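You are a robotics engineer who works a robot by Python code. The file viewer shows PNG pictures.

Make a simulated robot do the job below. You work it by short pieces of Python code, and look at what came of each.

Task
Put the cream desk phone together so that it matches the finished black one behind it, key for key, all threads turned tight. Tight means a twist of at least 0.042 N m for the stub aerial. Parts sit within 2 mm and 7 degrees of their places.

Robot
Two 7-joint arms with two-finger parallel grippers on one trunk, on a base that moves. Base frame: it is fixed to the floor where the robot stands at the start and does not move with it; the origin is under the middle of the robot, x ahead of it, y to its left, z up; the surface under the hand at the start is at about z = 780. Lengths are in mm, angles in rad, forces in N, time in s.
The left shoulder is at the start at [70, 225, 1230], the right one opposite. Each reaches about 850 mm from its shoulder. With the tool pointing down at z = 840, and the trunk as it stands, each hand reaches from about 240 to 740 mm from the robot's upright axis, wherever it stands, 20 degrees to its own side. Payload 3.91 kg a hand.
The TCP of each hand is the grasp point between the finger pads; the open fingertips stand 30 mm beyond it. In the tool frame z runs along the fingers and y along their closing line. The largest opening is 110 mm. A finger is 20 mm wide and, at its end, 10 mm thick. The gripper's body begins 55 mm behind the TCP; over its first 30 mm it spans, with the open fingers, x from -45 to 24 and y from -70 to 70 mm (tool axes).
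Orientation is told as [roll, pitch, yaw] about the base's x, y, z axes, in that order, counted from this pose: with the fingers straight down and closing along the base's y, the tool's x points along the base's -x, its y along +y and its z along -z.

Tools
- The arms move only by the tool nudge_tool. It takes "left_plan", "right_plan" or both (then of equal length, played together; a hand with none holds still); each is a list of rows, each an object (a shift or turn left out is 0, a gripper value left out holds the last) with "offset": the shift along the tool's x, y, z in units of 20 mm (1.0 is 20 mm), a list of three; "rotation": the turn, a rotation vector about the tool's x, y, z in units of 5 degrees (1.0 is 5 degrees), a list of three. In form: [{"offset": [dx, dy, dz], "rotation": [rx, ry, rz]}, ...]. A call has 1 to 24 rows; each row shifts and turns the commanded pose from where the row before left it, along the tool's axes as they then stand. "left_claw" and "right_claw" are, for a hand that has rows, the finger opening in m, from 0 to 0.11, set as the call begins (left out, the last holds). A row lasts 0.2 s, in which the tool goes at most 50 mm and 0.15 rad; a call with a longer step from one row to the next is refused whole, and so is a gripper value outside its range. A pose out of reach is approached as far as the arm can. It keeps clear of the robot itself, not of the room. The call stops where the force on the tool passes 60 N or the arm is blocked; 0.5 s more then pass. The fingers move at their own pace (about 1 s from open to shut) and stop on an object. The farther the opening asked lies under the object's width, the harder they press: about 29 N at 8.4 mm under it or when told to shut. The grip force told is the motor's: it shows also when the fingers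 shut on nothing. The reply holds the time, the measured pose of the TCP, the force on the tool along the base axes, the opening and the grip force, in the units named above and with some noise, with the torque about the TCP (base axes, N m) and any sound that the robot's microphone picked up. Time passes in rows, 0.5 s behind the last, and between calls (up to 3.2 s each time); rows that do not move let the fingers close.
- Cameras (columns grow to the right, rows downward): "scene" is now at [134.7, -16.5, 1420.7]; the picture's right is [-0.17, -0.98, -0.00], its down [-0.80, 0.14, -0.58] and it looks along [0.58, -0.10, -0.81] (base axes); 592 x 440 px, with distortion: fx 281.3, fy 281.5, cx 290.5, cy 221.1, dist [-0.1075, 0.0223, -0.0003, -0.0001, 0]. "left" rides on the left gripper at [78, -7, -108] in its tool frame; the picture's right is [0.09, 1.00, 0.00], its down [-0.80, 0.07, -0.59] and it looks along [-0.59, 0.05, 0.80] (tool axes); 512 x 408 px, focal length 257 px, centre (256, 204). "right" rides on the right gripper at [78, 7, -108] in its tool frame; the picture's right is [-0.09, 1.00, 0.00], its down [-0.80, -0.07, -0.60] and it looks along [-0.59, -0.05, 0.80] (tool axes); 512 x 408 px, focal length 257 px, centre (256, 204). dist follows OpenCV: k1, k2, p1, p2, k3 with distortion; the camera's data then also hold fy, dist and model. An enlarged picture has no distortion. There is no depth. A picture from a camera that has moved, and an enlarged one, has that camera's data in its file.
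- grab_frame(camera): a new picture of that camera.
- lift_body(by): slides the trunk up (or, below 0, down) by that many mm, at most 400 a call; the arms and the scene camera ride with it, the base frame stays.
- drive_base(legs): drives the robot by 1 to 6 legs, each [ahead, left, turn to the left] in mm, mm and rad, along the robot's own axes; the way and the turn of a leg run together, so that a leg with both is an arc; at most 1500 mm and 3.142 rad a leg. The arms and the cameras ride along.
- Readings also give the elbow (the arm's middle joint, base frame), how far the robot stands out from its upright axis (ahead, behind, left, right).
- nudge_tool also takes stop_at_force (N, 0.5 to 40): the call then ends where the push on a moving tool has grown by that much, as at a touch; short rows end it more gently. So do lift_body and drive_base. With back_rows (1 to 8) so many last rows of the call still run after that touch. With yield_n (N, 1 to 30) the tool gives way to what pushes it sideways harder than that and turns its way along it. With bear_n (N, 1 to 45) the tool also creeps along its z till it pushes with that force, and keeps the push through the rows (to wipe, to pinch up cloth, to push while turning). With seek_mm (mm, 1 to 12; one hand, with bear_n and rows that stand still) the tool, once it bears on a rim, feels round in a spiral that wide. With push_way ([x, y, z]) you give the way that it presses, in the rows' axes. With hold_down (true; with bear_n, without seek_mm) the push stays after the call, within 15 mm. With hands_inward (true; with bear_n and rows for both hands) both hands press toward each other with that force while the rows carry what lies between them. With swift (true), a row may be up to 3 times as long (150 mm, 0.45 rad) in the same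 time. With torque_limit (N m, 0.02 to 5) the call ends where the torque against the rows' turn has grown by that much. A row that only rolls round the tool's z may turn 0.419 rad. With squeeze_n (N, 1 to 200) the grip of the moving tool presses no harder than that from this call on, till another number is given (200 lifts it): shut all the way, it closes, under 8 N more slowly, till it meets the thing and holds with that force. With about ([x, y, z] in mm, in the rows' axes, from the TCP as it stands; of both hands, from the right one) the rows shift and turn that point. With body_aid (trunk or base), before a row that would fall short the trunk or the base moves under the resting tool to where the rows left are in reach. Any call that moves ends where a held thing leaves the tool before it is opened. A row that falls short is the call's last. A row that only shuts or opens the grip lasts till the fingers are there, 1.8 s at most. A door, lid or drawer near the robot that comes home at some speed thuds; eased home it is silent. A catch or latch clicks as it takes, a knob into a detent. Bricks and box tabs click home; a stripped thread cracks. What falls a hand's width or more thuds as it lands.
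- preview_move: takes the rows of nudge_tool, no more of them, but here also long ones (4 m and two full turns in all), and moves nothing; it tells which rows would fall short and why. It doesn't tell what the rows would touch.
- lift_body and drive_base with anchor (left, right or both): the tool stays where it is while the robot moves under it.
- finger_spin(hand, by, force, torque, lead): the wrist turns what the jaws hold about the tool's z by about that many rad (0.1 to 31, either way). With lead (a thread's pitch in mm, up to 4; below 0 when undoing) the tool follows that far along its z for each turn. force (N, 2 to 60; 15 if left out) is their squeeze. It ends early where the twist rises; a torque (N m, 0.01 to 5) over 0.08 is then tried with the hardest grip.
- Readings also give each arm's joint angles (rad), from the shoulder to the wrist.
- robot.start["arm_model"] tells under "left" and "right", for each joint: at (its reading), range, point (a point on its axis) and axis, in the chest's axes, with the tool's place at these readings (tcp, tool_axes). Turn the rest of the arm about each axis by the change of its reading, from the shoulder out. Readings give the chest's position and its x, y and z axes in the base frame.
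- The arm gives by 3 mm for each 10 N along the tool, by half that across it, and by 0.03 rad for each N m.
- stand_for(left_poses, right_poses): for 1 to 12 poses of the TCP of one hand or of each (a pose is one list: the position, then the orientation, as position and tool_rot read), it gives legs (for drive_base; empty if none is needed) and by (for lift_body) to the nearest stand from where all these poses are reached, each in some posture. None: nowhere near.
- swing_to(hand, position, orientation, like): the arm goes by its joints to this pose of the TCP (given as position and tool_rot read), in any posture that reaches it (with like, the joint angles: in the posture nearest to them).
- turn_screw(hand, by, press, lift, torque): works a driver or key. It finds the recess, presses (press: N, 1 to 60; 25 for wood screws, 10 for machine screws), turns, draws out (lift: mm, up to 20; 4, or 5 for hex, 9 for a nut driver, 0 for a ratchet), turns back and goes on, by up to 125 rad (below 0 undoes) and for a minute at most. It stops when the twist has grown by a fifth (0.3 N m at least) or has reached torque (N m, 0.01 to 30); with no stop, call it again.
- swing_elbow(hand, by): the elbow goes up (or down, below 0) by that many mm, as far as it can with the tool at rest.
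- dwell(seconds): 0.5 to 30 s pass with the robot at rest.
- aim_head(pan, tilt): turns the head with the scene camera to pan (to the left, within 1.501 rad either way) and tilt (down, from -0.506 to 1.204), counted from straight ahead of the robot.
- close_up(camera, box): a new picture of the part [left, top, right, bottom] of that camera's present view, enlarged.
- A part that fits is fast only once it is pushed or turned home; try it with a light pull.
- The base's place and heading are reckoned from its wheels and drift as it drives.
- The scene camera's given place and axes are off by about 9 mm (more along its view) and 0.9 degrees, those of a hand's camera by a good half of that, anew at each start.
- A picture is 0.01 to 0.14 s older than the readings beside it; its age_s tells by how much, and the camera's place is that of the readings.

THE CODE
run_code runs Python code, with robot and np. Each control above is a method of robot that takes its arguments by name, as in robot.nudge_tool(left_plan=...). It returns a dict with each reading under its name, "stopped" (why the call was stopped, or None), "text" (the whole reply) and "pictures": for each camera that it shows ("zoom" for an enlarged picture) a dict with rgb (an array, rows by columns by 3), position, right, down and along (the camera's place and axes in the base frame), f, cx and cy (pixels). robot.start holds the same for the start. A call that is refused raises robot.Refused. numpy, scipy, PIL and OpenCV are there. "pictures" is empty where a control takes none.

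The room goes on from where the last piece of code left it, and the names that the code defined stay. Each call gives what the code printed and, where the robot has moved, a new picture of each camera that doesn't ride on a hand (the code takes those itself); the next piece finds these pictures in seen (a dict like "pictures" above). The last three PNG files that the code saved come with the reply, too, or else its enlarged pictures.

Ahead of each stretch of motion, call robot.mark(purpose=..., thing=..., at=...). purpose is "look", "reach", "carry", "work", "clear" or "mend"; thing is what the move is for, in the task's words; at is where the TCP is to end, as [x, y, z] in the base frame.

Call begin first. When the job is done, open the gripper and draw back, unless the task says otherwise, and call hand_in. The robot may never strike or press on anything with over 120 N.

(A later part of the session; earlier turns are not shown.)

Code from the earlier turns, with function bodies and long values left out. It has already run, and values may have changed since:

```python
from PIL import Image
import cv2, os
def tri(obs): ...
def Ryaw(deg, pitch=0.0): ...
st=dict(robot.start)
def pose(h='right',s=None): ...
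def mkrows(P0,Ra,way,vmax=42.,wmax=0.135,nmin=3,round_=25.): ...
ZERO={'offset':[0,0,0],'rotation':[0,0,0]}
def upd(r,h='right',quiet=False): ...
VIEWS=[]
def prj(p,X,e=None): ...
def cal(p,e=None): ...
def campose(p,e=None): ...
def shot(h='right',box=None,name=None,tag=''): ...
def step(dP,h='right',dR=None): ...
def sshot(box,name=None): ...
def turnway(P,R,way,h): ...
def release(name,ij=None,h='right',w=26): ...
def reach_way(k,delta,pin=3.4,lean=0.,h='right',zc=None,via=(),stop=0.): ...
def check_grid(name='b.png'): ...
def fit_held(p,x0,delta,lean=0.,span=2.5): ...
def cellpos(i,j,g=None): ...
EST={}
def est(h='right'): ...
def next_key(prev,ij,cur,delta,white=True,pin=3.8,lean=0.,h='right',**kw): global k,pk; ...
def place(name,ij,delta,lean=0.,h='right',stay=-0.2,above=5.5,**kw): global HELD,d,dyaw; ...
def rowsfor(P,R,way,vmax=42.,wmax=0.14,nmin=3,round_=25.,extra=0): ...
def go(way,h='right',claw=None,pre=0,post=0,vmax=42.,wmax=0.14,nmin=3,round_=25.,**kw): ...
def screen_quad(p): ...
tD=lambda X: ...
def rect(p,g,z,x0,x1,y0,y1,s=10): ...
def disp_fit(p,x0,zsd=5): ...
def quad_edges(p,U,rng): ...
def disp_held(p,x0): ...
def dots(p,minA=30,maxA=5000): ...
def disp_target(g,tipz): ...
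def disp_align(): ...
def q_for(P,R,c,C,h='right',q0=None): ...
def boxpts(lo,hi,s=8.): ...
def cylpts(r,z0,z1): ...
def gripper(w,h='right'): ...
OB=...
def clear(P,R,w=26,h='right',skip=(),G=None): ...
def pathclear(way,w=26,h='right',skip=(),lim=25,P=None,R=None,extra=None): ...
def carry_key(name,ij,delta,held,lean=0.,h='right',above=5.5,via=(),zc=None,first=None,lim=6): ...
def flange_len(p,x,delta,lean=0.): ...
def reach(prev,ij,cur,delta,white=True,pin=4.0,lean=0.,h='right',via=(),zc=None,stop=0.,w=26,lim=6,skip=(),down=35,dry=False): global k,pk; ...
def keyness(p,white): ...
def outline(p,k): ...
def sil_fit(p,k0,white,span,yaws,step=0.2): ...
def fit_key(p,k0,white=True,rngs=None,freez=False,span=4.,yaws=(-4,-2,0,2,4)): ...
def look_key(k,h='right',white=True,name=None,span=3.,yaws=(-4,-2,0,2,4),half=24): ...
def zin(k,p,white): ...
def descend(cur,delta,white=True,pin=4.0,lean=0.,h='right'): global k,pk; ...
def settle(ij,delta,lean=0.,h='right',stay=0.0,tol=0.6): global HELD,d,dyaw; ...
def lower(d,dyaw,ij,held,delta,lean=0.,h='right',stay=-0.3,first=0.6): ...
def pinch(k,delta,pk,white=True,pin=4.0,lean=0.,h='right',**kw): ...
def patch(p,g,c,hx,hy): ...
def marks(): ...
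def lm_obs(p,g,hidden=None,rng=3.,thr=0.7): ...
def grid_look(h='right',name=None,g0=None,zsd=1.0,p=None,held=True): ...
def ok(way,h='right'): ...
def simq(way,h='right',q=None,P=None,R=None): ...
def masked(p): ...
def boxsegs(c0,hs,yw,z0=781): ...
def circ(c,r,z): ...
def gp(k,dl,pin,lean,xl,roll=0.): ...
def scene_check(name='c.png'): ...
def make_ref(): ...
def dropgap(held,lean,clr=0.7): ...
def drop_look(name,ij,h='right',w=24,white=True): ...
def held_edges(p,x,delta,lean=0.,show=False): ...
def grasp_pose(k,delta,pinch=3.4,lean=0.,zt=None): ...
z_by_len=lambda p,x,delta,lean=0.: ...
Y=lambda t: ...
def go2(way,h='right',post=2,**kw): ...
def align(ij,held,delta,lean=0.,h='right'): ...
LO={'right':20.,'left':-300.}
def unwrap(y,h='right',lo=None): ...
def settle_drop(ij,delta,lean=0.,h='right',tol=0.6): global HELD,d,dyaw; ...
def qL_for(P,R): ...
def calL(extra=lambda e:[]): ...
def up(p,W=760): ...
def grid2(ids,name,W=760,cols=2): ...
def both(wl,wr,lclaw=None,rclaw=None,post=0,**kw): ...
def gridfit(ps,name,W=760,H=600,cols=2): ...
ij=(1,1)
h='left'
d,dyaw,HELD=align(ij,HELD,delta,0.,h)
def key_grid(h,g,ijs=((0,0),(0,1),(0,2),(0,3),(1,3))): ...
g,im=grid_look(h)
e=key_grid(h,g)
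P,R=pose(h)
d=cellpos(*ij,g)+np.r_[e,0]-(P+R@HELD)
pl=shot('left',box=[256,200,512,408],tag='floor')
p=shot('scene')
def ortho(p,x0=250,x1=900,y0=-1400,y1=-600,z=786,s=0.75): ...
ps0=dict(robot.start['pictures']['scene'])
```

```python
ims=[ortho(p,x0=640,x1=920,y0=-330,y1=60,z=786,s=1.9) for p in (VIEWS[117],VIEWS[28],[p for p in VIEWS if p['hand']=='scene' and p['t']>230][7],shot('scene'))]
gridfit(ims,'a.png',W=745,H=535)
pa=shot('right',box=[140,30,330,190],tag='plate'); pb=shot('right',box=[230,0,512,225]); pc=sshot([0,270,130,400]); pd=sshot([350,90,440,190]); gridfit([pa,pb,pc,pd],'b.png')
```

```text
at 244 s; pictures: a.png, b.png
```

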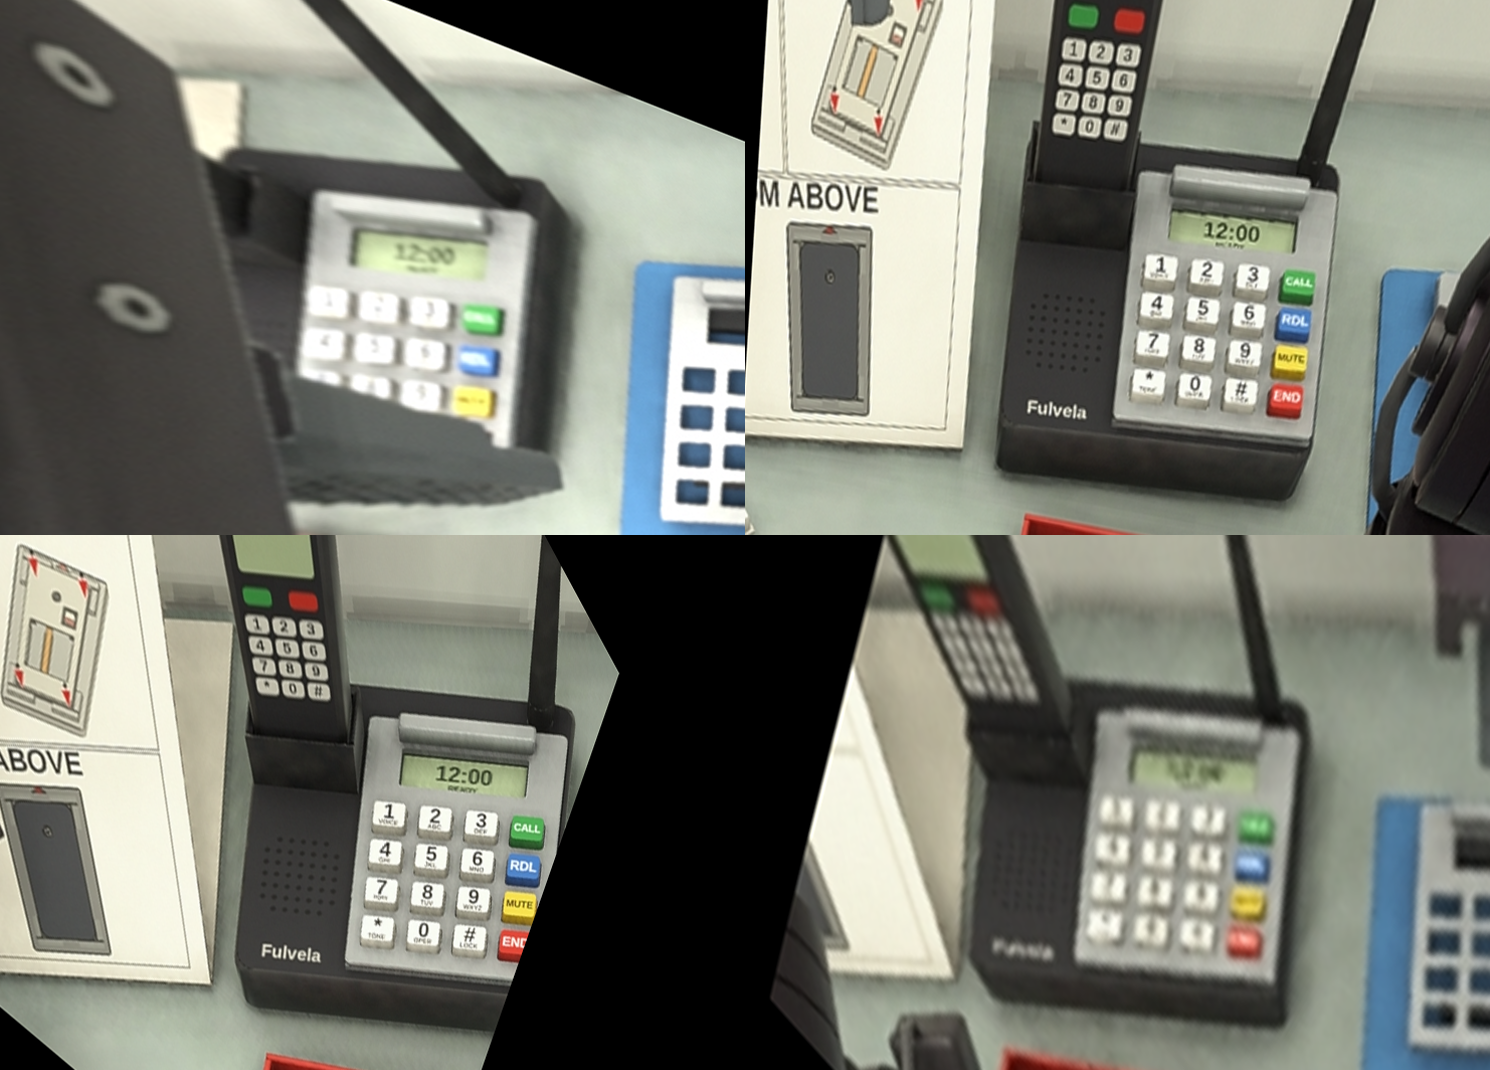

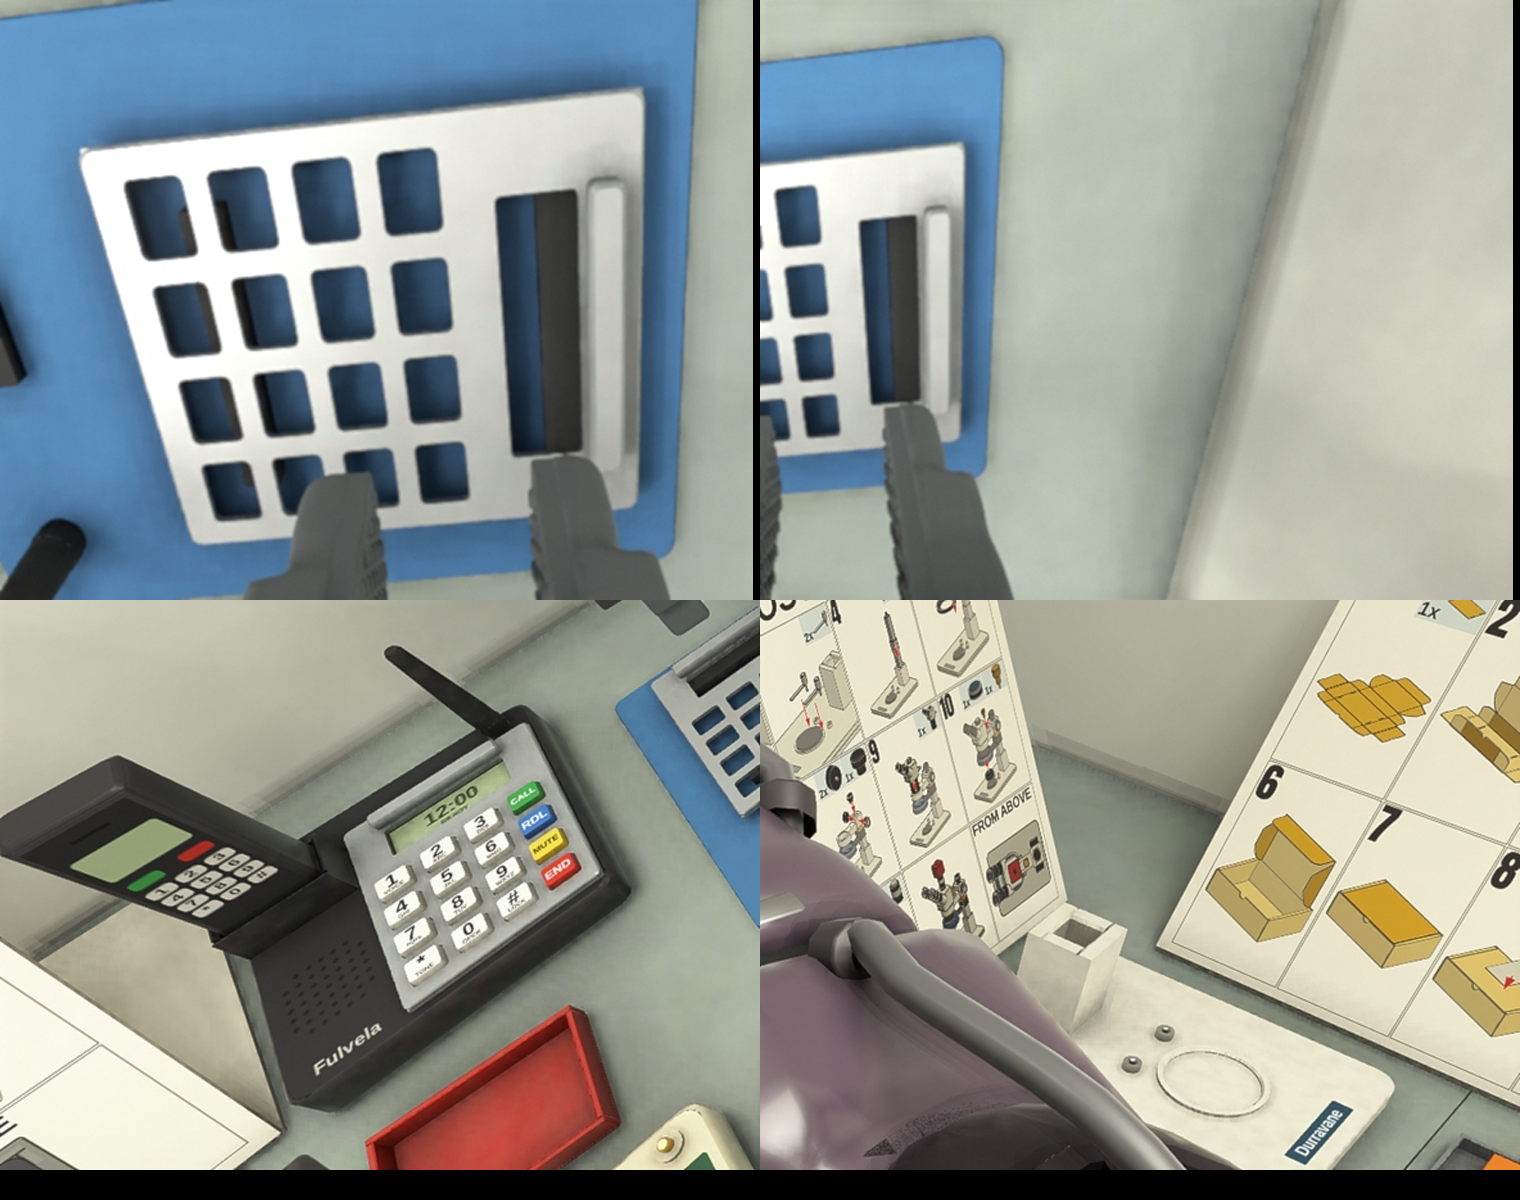

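```python
def yell(p,s=2.2):
    a=np.asarray(p['rgb']).astype(np.float32); y=np.clip(128+5*((a[...,0]+a[...,1])/2-a[...,2]+10),0,255).astype(np.uint8); return np.stack([y]*3,-1)
gridfit([yell(ps0),yell(VIEWS[264]),yell(VIEWS[265]),yell(VIEWS[112])],'a.png')
gridfit([VIEWS[112],VIEWS[115],VIEWS[116],VIEWS[258],VIEWS[259],VIEWS[260]],'b.png',W=600,H=470,cols=3)
```

```text
at 244 s; pictures: a.png, b.png
```

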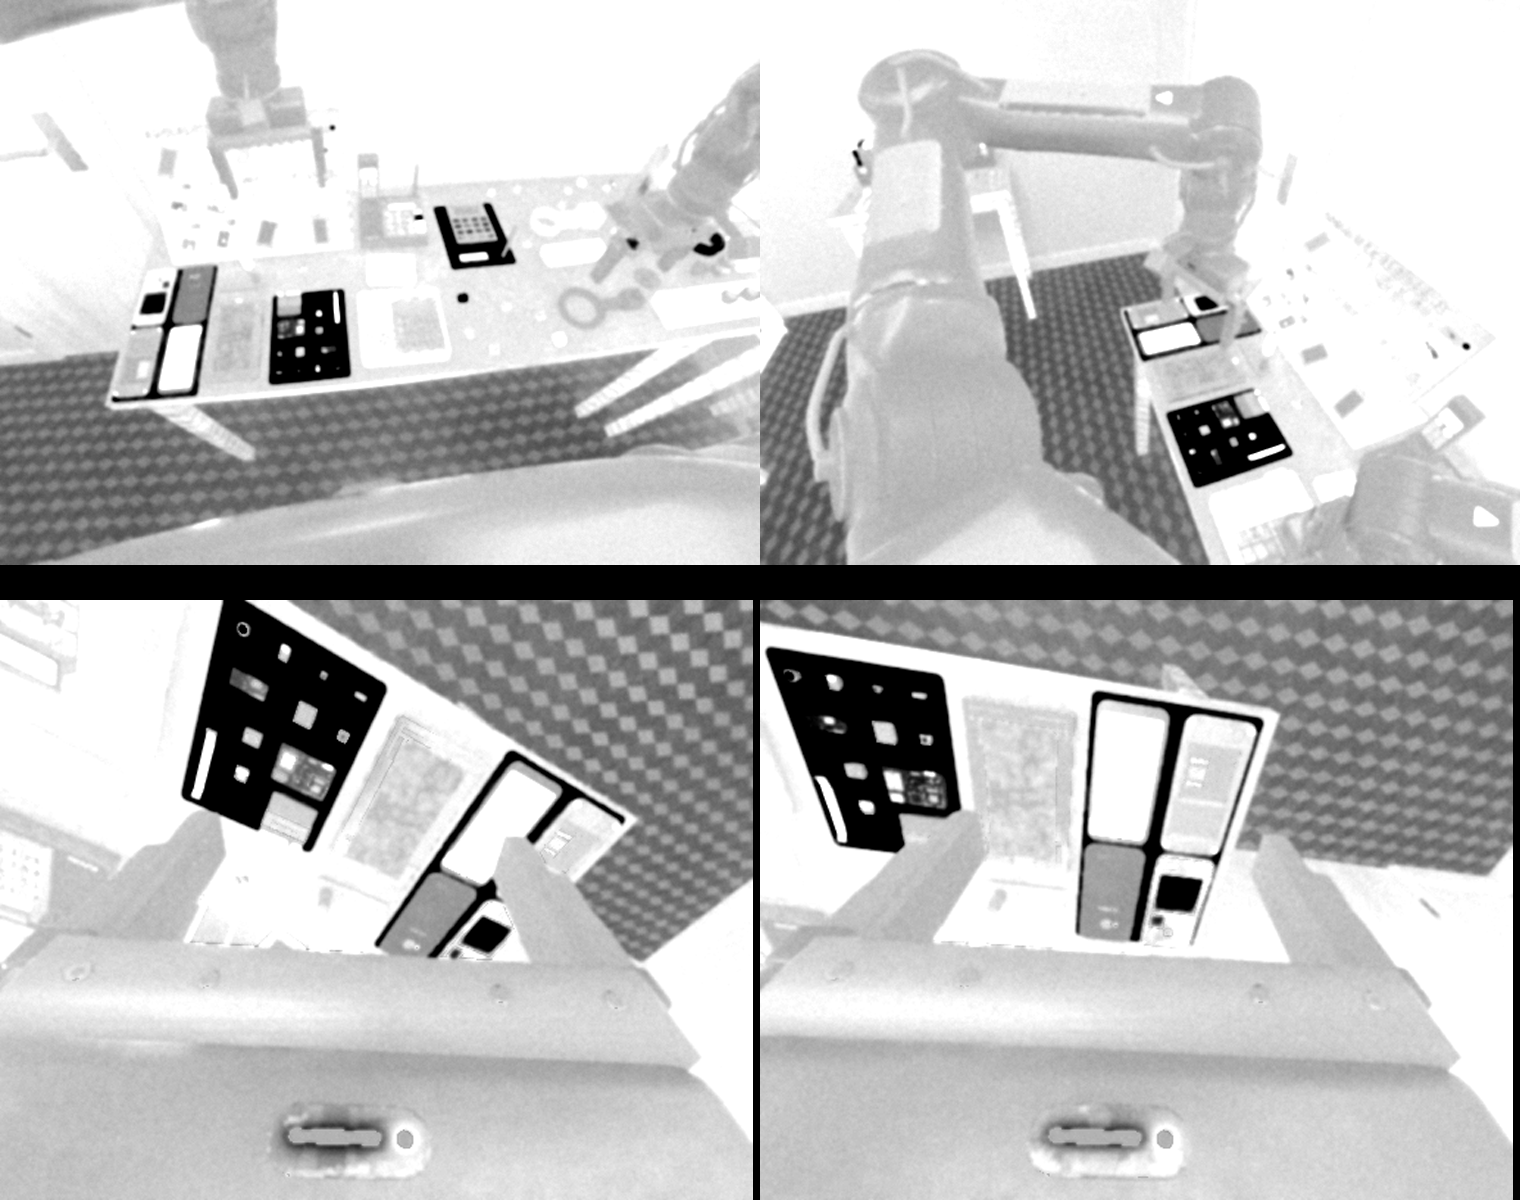

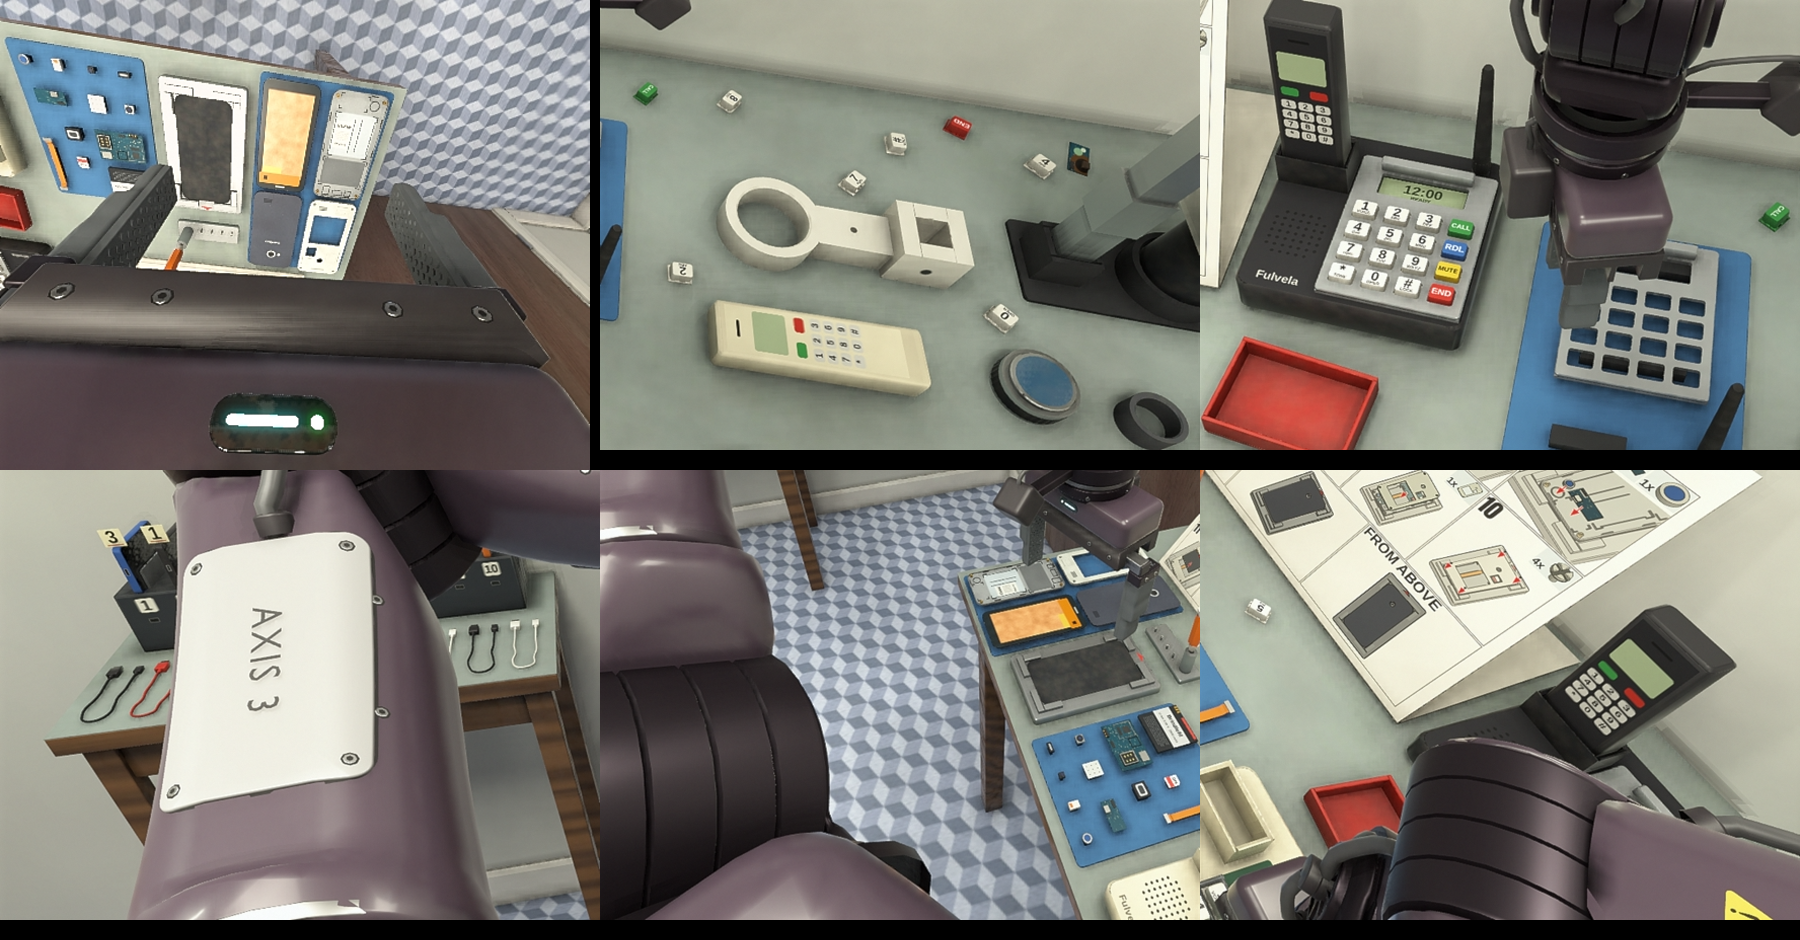

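```python
X,e=tri([(cal(ps0),265,83.3),(cal(VIEWS[264]),574,263)]); print('poster top corner',X,e)
h='left'; P,R=pose(h); Rl=Ryaw(250)
way=[(P+[0,0,40],None),(np.array([600,-120,1010.]),None),(np.array([775,-125,1050.]),Rl)]
way=turnway(P,R,way,h); c_=pathclear(way,23,h,skip=('keys','phone'),lim=70); print(ok(way,h)); simq(way,h)
```

```text
poster top corner [ 812.718  -61.548 1057.964] [0.9, 0.9]
   clearance {'wall': 43, 'blackhs': 48, 'cradle': 28, 'stud': 68, 'poster9': 70, 'poster10': 65, 'poster11': 66, 'poster12': 68}
PREVIEW: left hand would fall short: row 10, 11, 12 (row 10: the arm would meet the robot's body; short by 10.0 mm and 0.035 rad; no clear posture reaches the last pose from here; it does with the base 100.0 mm ahead and 0.0 to the left; it does with the tool turned by [-0.087, -0.244, 0.0] rad about the base axes; with body_aid the robot looks for a place from which the rows are in reach)
False
   joint margins [0.85 0.   0.   0.42 0.2  0.74 2.02] end [ 1.97 -0.35 -2.57  0.65 -0.43  1.27  0.98]
at 244 s; pictures: scene
```

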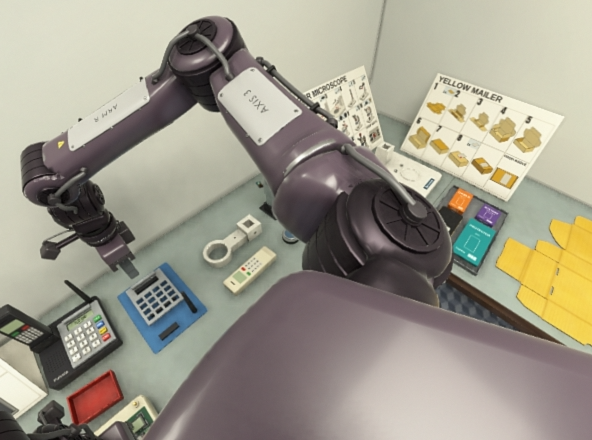

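```python
P,R=pose('left'); wl=turnway(P,R,[(P+[0,0,45],None),(np.array([425,20,960.]),None),(np.array([415,135,1010.]),Ryaw(200))],'left')
P,R=pose('right'); wr=turnway(P,R,[(np.array([738,-325,940.]),None),(np.array([752,-318,950.]),Ryaw(86))],'right')
pathclear(wl,23,'left',skip=('keys','phone'),lim=60); pathclear(wr,23,'right',lim=60); simq(wl,'left'); simq(wr,'right')
print(len(mkrows(est('right'),pose('right')[1],wr)),len(mkrows(est('right'),pose('right')[1],wr,wmax=0.149)))
```

```text
clearance {'cradle': 28}
   clearance {'wall': 21}
   joint margins [0.59 0.62 0.19 0.28 0.11 1.75 2.32] end [ 2.37  1.11 -2.37  2.09 -1.36  0.25 -0.68]
   joint margins [1.09 0.96 0.38 1.03 0.17 1.71 1.12] end [ 1.8   0.56 -2.03  1.31 -1.29  0.27  1.14]
26 24
at 244 s; pictures: none, as the robot has not moved
```

```python
wr=[(np.array([712,-330,936.]),Ryaw(200)),(np.array([718,-324,944.]),Ryaw(150)),(np.array([752,-318,950.]),Ryaw(86))]
c_=pathclear(wr,23,'right',lim=60); assert min(c_.values())>30
rr=mkrows(est('right'),pose('right')[1],wr,wmax=0.2); n=len(rr)
for s in np.arange(1,0.2,-0.02):
    r_=mkrows(est('left'),pose('left')[1],wl,vmax=42*s,wmax=0.14*s)
    if len(r_)>min(n,14): break
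    rl=r_
rl=rl+[ZERO]*(n-len(rl)); print(n,robot.preview_move(left_plan=rl,right_plan=rr)['text'][:300])
if 'every row is in reach' in robot.preview_move(left_plan=rl,right_plan=rr)['text']:
    robot.mark(purpose='look',thing='key 6',at=wr[-1][0].tolist())
    r=robot.nudge_tool(left_plan=rl,right_plan=rr,swift=True); upd(r,'left'); upd(r,'right'); EST.clear()
    pr=shot('right',tag='Rplate2'); pl=shot('left',tag='Lpark'); pz=shot('right',box=[60,60,280,236]); pz3=shot('left',box=[0,80,512,300]); gridfit([pr,pz,pl,pz3],'a.png')
```

```text
clearance {'wall': 45}
18 every row is in reach
t 248.4 left [416.6, 136.5, 1003.6] [   0.      0.06 -160.26] w 22.7 grip 0.0 F [-0.6, 0.1, 0.1] q [ 2.31  1.15 -2.3   2.1  -1.39  0.22 -0.7 ] STOP: None
    ["left joints allow a turn about the tool's z of: [2.269, -3.665]", "right joints allow a turn about the tool's z of: [1.92, -4.363]"]
t 248.4 right [753.2, -318.8, 949.8] [-0.23  0.34 86.23] w 23.2 grip 0.0 F [-0.3, 0.0, -0.6] q [ 1.82  0.57 -2.06  1.34 -1.28  0.28  1.16] STOP: None
    ["left joints allow a turn about the tool's z of: [2.269, -3.665]", "right joints allow a turn about the tool's z of: [1.92, -4.363]"]
at 248 s; pictures: scene, a.png
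```

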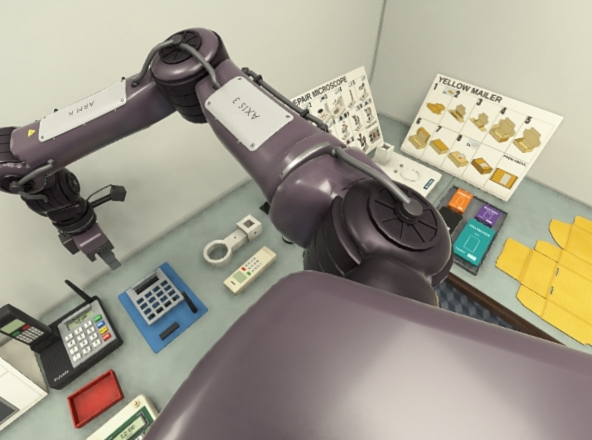

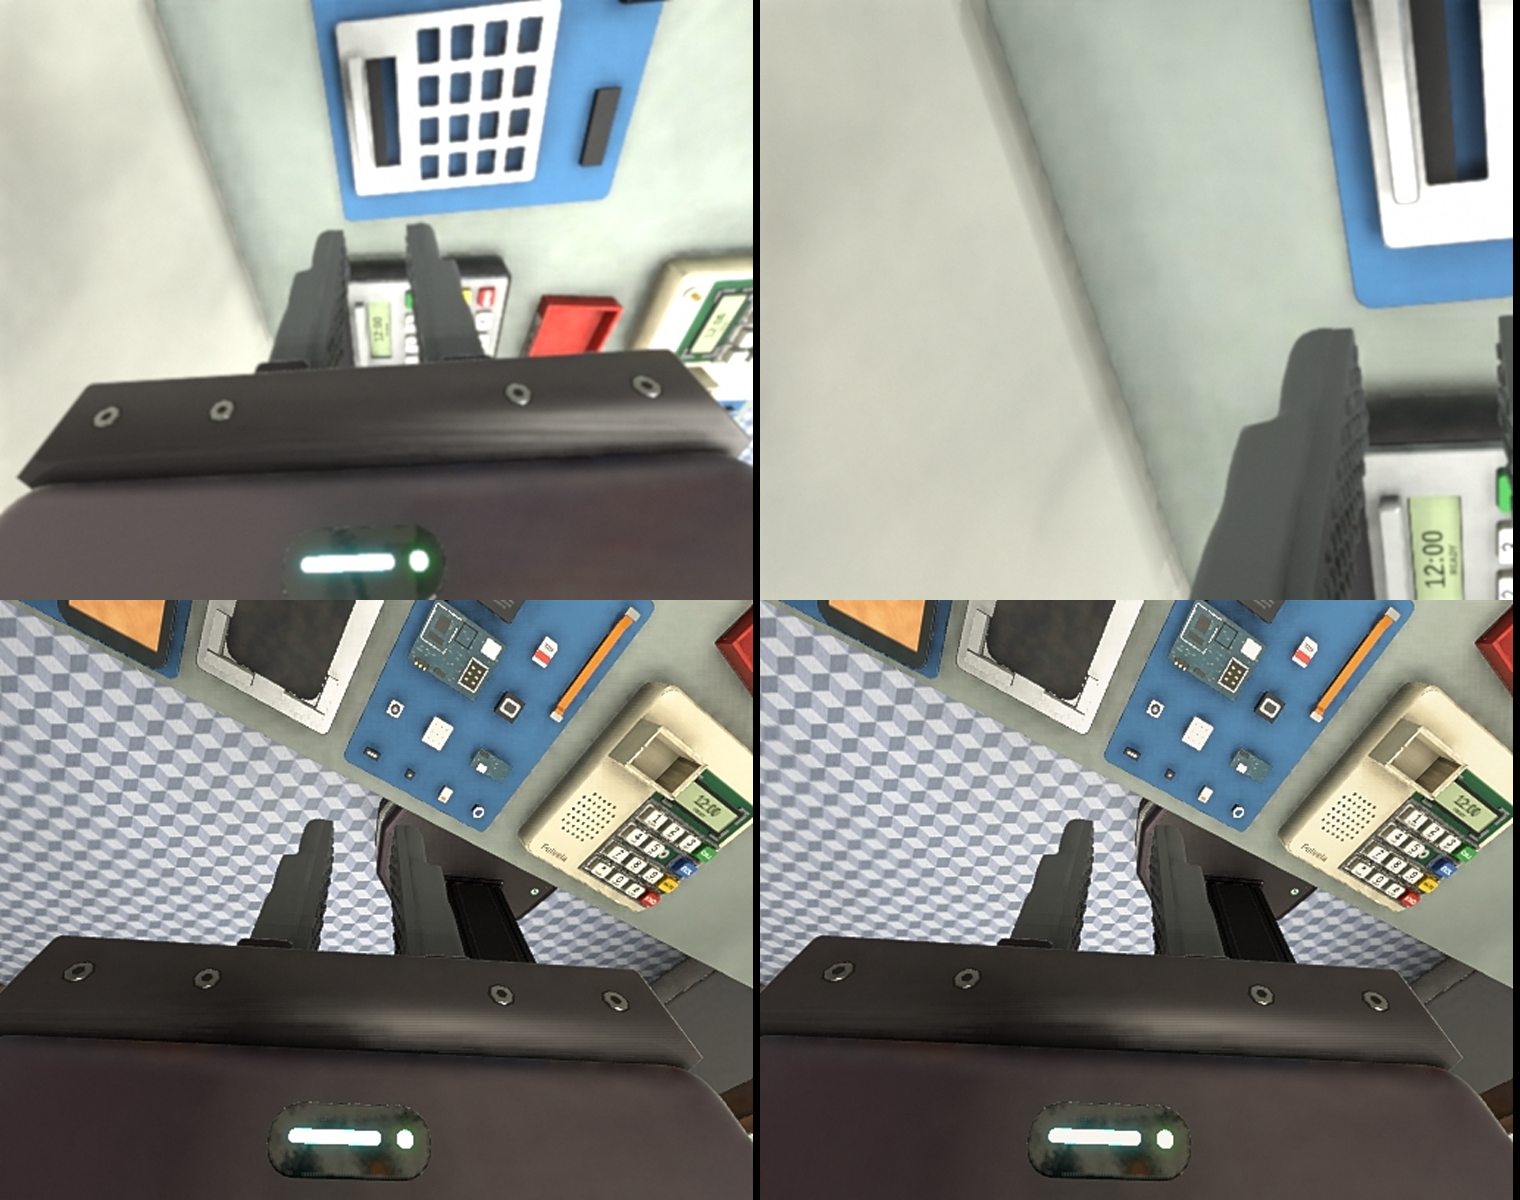

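```python
robot.mark(purpose='look',thing='key 6',at=pose('right')[0].tolist())
upd(robot.nudge_tool(right_plan=[ZERO],right_claw=0.075),'right')
pr=shot('right',tag='Rplate3'); pz=shot('right',box=[160,150,300,262]); gridfit([pr,pz],'a.png')
```

```text
t 249.4 right [753.7, -318.3, 949.9] [-0.29  0.17 85.83] w 74.7 grip 0.1 F [0.3, 0.2, 1.2] q [ 1.82  0.57 -2.05  1.34 -1.28  0.28  1.17] STOP: None
    ["right joints allow a turn about the tool's z of: [1.92, -4.363]"]
at 249 s; pictures: scene, a.png
```

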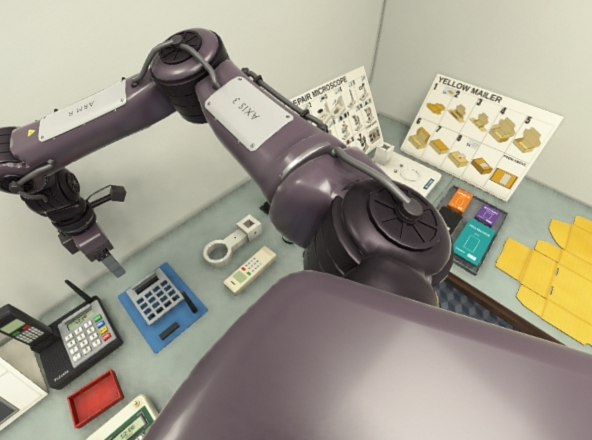

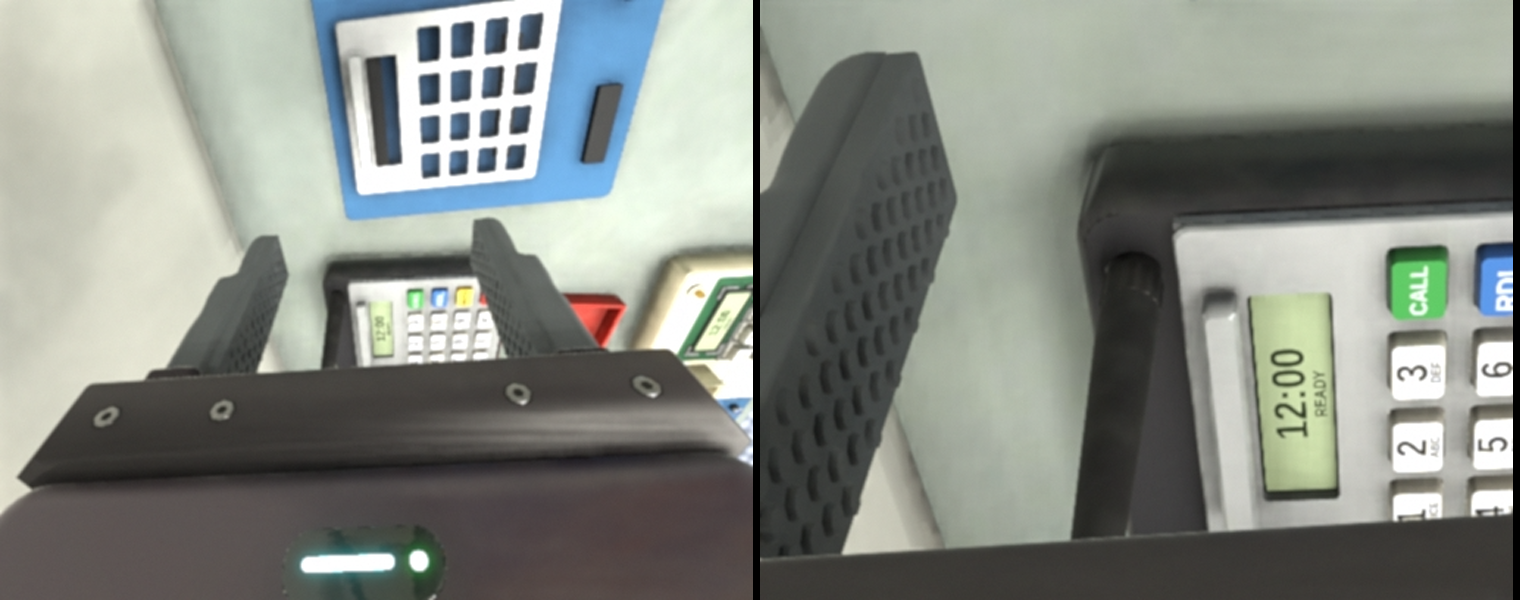

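```python
OB['mposter0']=((660,-1130,780),(65,210,150),-3.5); OB['mposter1']=((740,-1135,780),(70,210,310),-3.5); OB['yposter']=((330,-1400,780),(200,100,290),-3.5)
h='right'; LO['right']=-100; P,R=pose(h)
Rl=Ryaw(-52,-12)
wr=[(np.array([700,-380,1030.]),Ryaw(60)),(np.array([600,-750,1100.]),Ryaw(0)),(np.array([560,-1100,1110.]),Rl)]
print(Rl[:,2]); c_=pathclear(wr,110,h,lim=90); print(ok(wr,h)); simq(wr,h)
```

```text
[ 0.128 -0.164 -0.978]
   clearance {'wall': 44, 'column': 68, 'mposter1': 50}
PREVIEW: right hand would fall short: row 8, 9, 10, 11, 12, 13, 14, 15, 16 (row 8: joint 3, 5 at its end (1 is at the shoulder); short by 15.0 mm and 0.035 rad; another posture of the arm reaches the last pose; with body_aid the robot looks for a place from which the rows are in reach)
False
   joint margins [0.   0.43 0.   0.09 0.   0.62 0.63] end [-0.65  1.79 -0.77  0.13 -0.58  1.38  2.37]
at 249 s; pictures: scene
```

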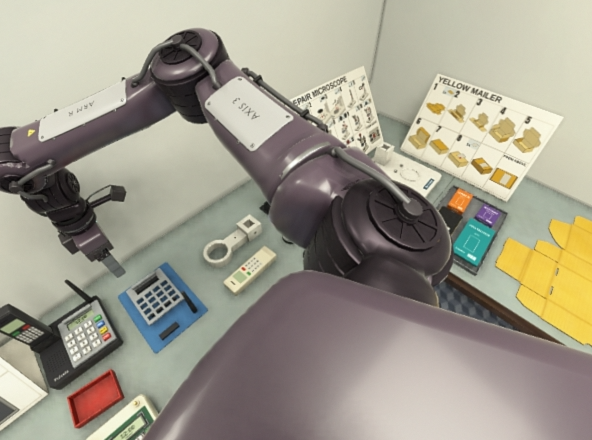

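```python
print([k_ for k_ in st]); print(robot.start['text'][:2500])
for k_ in st:
    if 'stand' in k_ or 'trunk' in k_ or 'robot' in k_ or 'chest' in k_: print(k_,st[k_])
```

```text
['stopped', 'text', 't', 'left_position', 'left_tool_rot', 'left_force', 'left_torque', 'left_width', 'left_finger_force', 'left_joint angles', 'left_elbow', 'right_position', 'right_tool_rot', 'right_force', 'right_torque', 'right_width', 'right_finger_force', 'right_joint angles', 'right_elbow', 'trunk travel left (down, up)', 'robot x, y, heading', 'stands out', 'chest position', 'chest axes', 'head pan, tilt', 'pictures', 'arm_model', 'left_mean force', 'right_mean force', "right joints allow a turn about the tool's z of", 'right hand out of reach, approached as far as the arm can', 'stopped in row 7 (right hand)', 'stopped in row 5 (right hand)', "left joints allow a turn about the tool's z of", 'stopped in row 8 (right hand)', 'stopped in row 2 (right hand)', 'stopped in row 6 (right hand)']
t: 0.0
left_position: [541.8, 52.5, 1119.9]
left_tool_rot: [0.0, -0.001, 0.0]
left_force: [-0.8, -0.8, -0.1]
left_torque: [0.02, -0.03, -0.01]
left_width: 109.9
left_finger_force: 0.0
left_joint angles: [2.147, 0.173, -1.979, 1.286, -1.461, 0.621, 2.602]
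left_elbow: [325.4, 259.0, 1386.5]
right_position: [371.8, -438.8, 1032.1]
right_tool_rot: [0.004, 0.0, 0.001]
right_force: [0.1, -0.7, 0.4]
right_torque: [-0.01, -0.01, 0.05]
right_width: 110.3
right_finger_force: 0.0
right_joint angles: [0.01, 1.941, -0.037, 1.995, -1.388, 0.325, 2.018]
right_elbow: [90.2, -505.4, 1338.0]
trunk travel left (down, up): [-725.0, 215.0]
robot x, y, heading: [0.5, 1.0, -0.003]
stands out: [594.0, 265.0, 333.0, 582.0]
chest position: [4.4, -1.7, 1229.2]
chest axes: [[1.0, 0.0, -0.0038], [0.0, 1.0, 0.0018], [0.0038, -0.0018, 1.0]]
head pan, tilt: [-0.175, 0.942]
trunk travel left (down, up) [-725.0, 215.0]
robot x, y, heading [138.1, -294.6, 0.334]
stands out [634.0, 265.0, 571.0, 451.0]
chest position [141.1, -287.0, 1231.5]
chest axes [[0.9448, 0.3276, -0.0042], [-0.3276, 0.9448, -0.0006], [0.0038, 0.0019, 1.0]]
at 249 s; pictures: none, as the robot has not moved
```

```python
robot.mark(purpose='look',thing='key 6',at=pose('right')[0].tolist())
upd(robot.aim_head(pan=-1.5,tilt=0.6),'right',quiet=True)
p=shot('scene'); Image.fromarray(cv2.resize(np.asarray(p['rgb']),None,fx=2.2,fy=2.2,interpolation=cv2.INTER_CUBIC)).save('a.png')
```

```text
at 251 s; pictures: scene, a.png
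```

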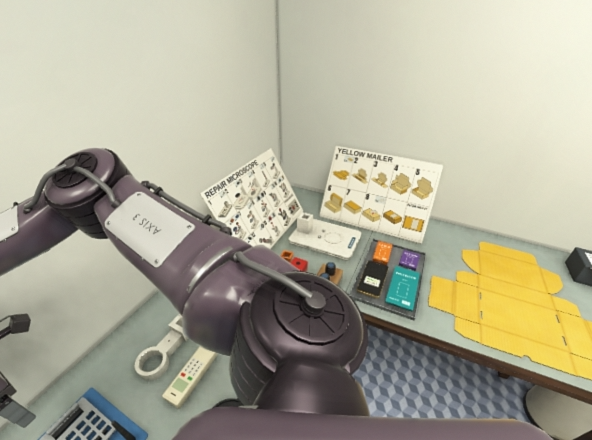

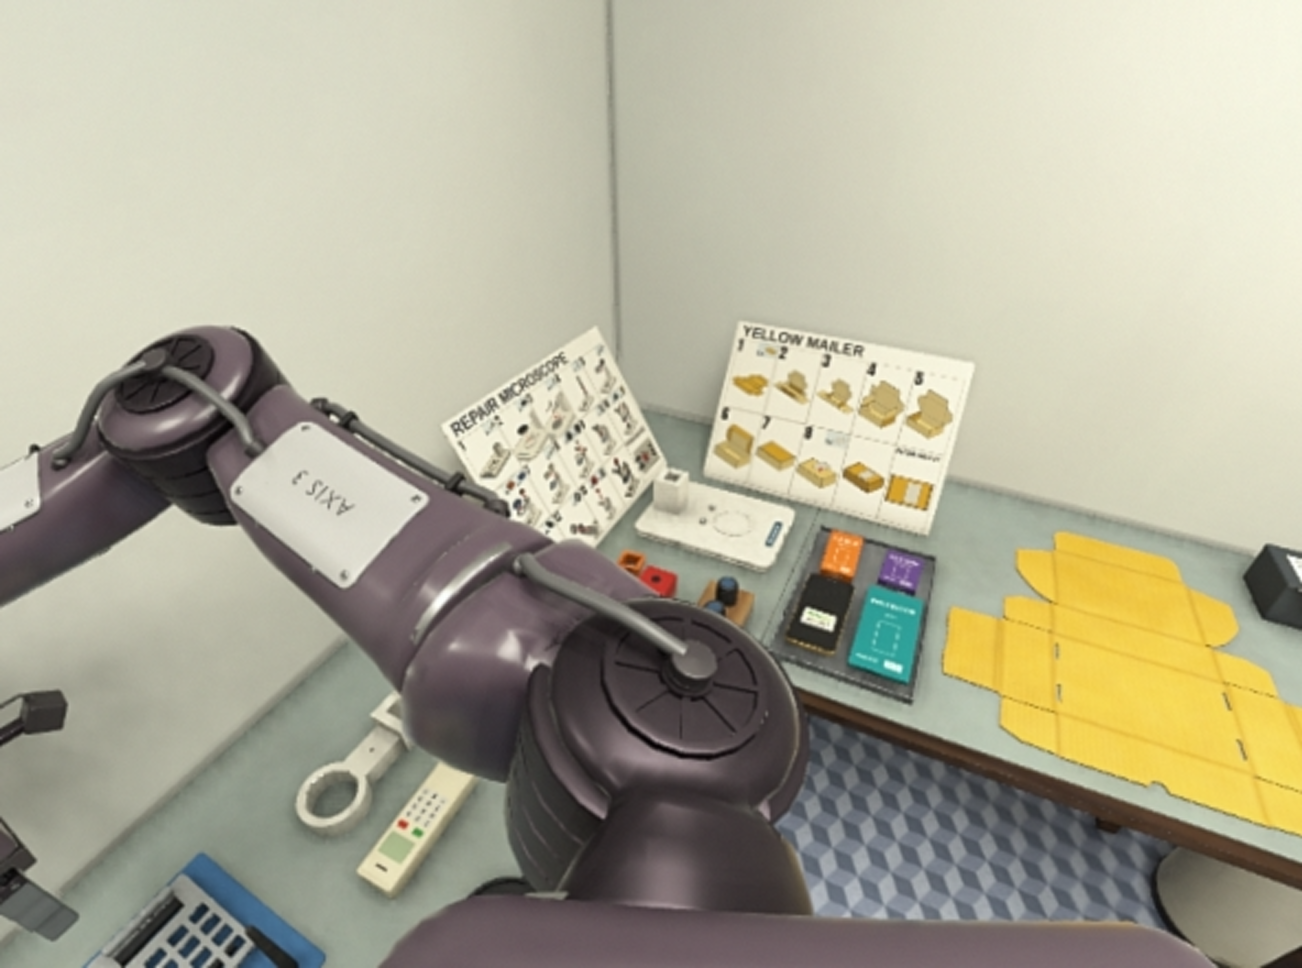

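```python
ps=[sshot(b) for b in ([265,170,345,245],[270,235,370,310],[410,205,510,280],[492,225,592,300],[350,310,470,420],[460,320,592,440])]
gridfit(ps,'a.png',W=600,H=480,cols=3)
```

```text
at 251 s; pictures: a.png
```

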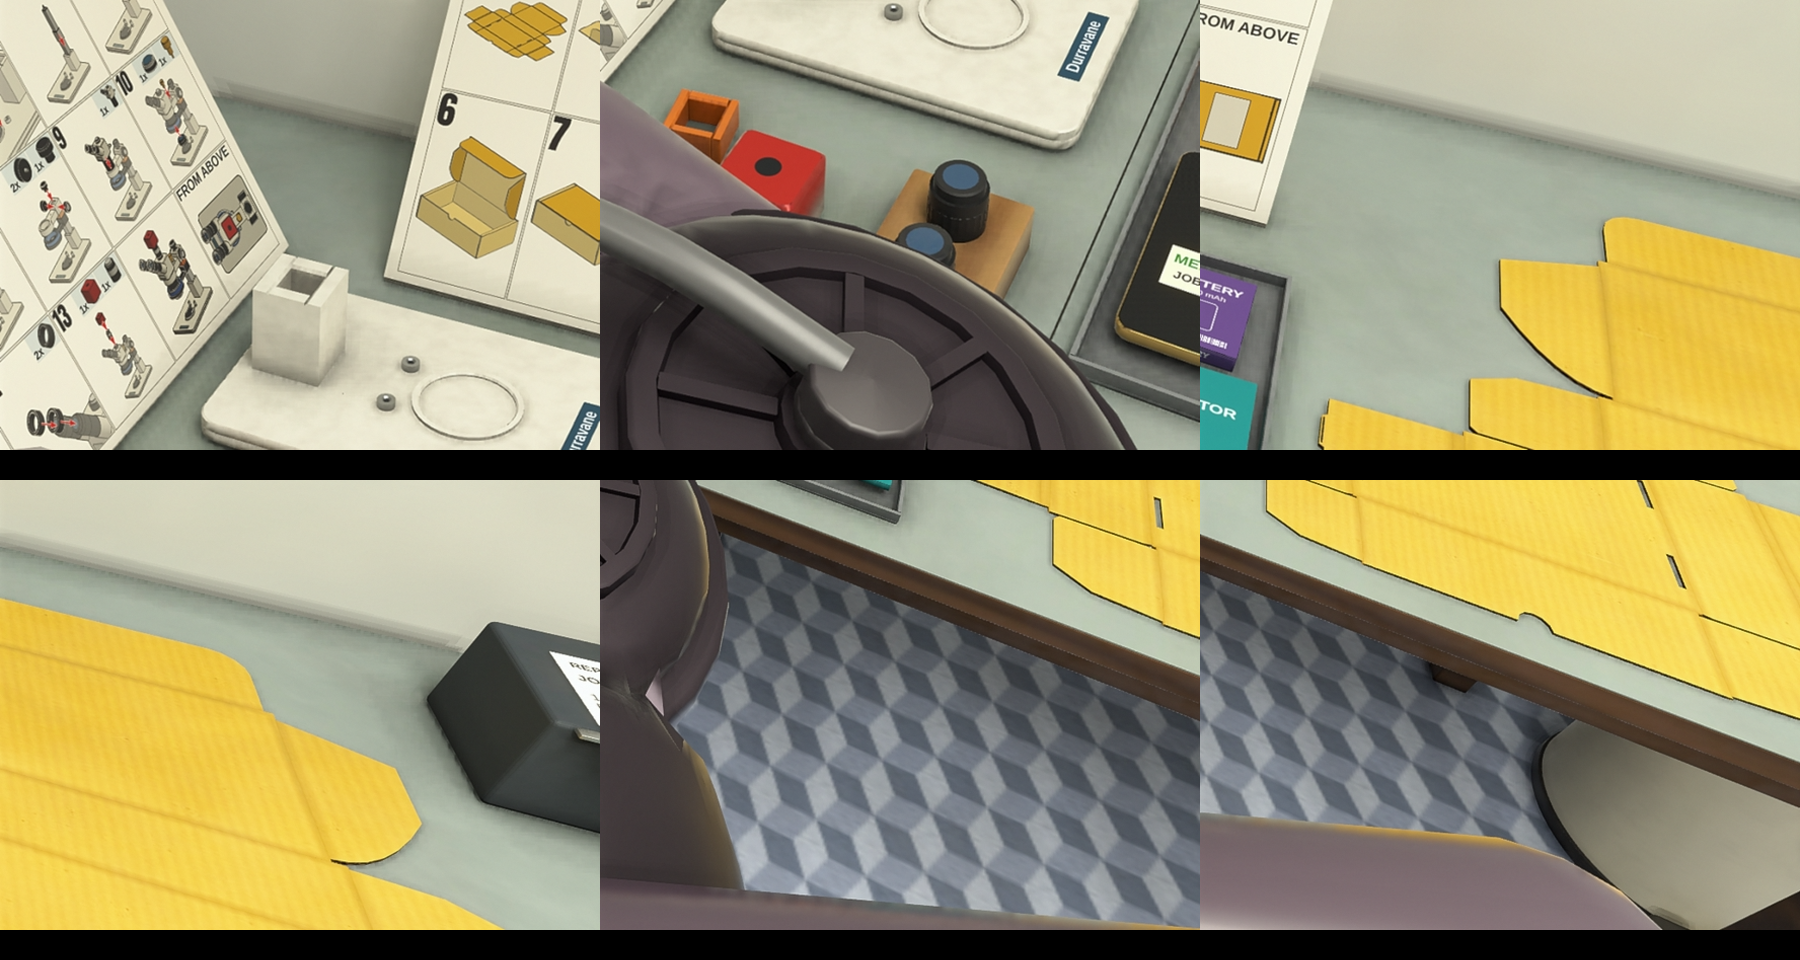

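```python
upd(robot.aim_head(pan=1.5,tilt=0.55),'right',quiet=True)
p=shot('scene'); Image.fromarray(cv2.resize(np.asarray(p['rgb']),None,fx=2.2,fy=2.2,interpolation=cv2.INTER_CUBIC)).save('a.png')
```

```text
at 254 s; pictures: scene, a.png
```

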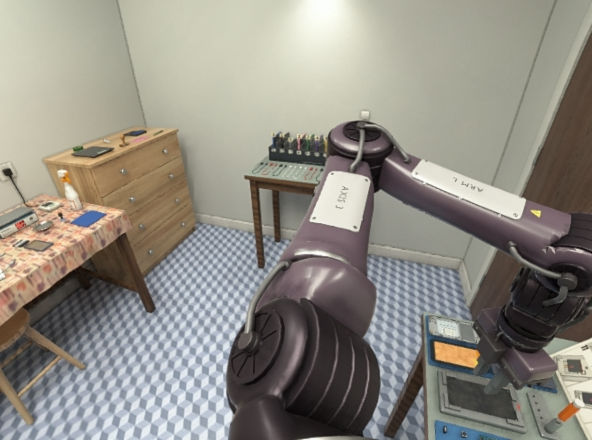

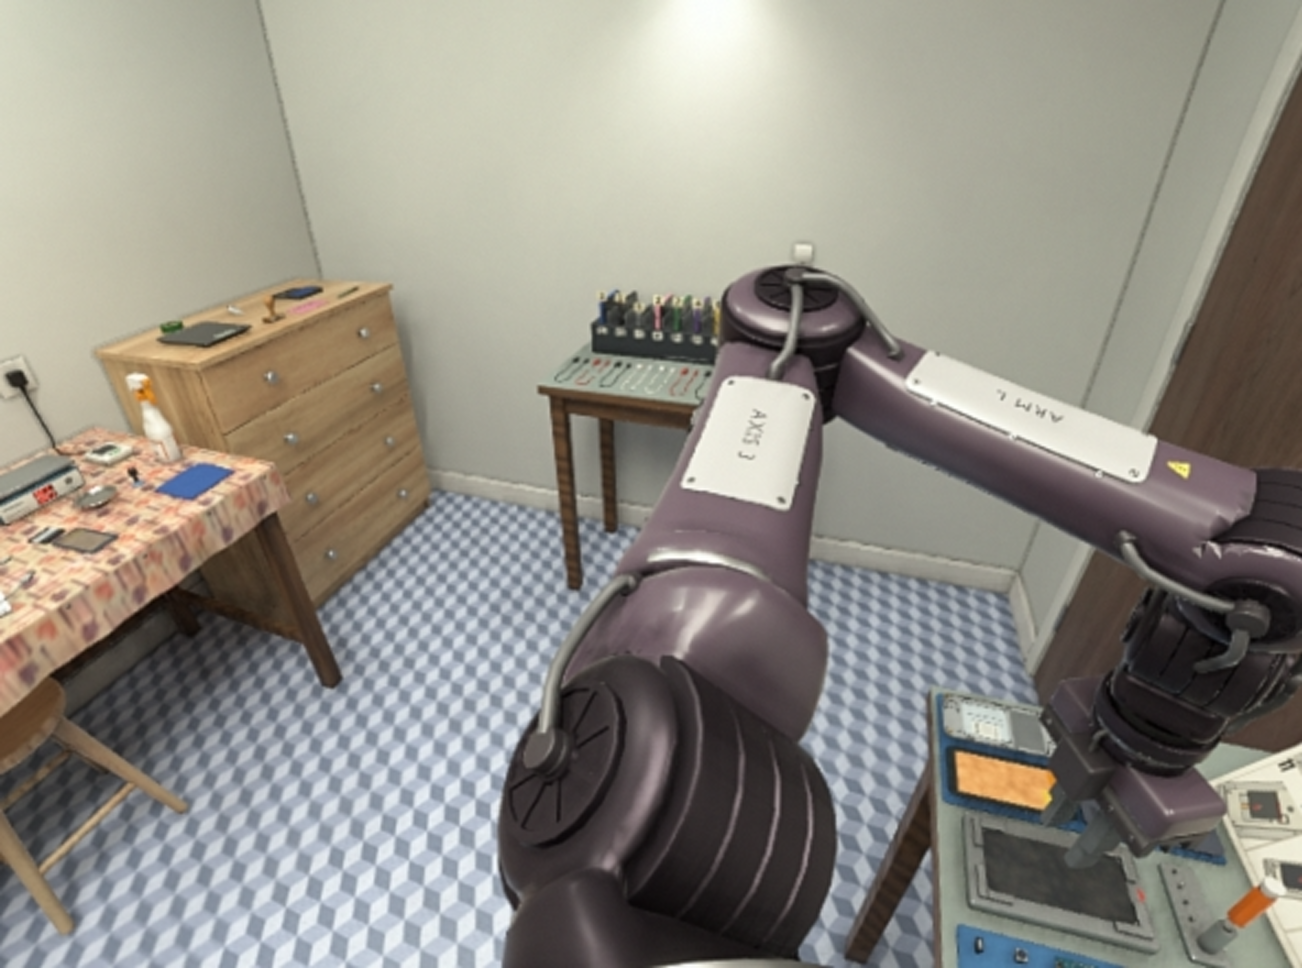

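```python
ps=[sshot(b) for b in ([40,115,125,180],[105,115,185,165],[0,180,75,250],[55,185,135,245],[0,225,75,300],[130,210,280,330])]
gridfit(ps,'a.png',W=600,H=520,cols=3)
```

```text
at 254 s; pictures: a.png
```

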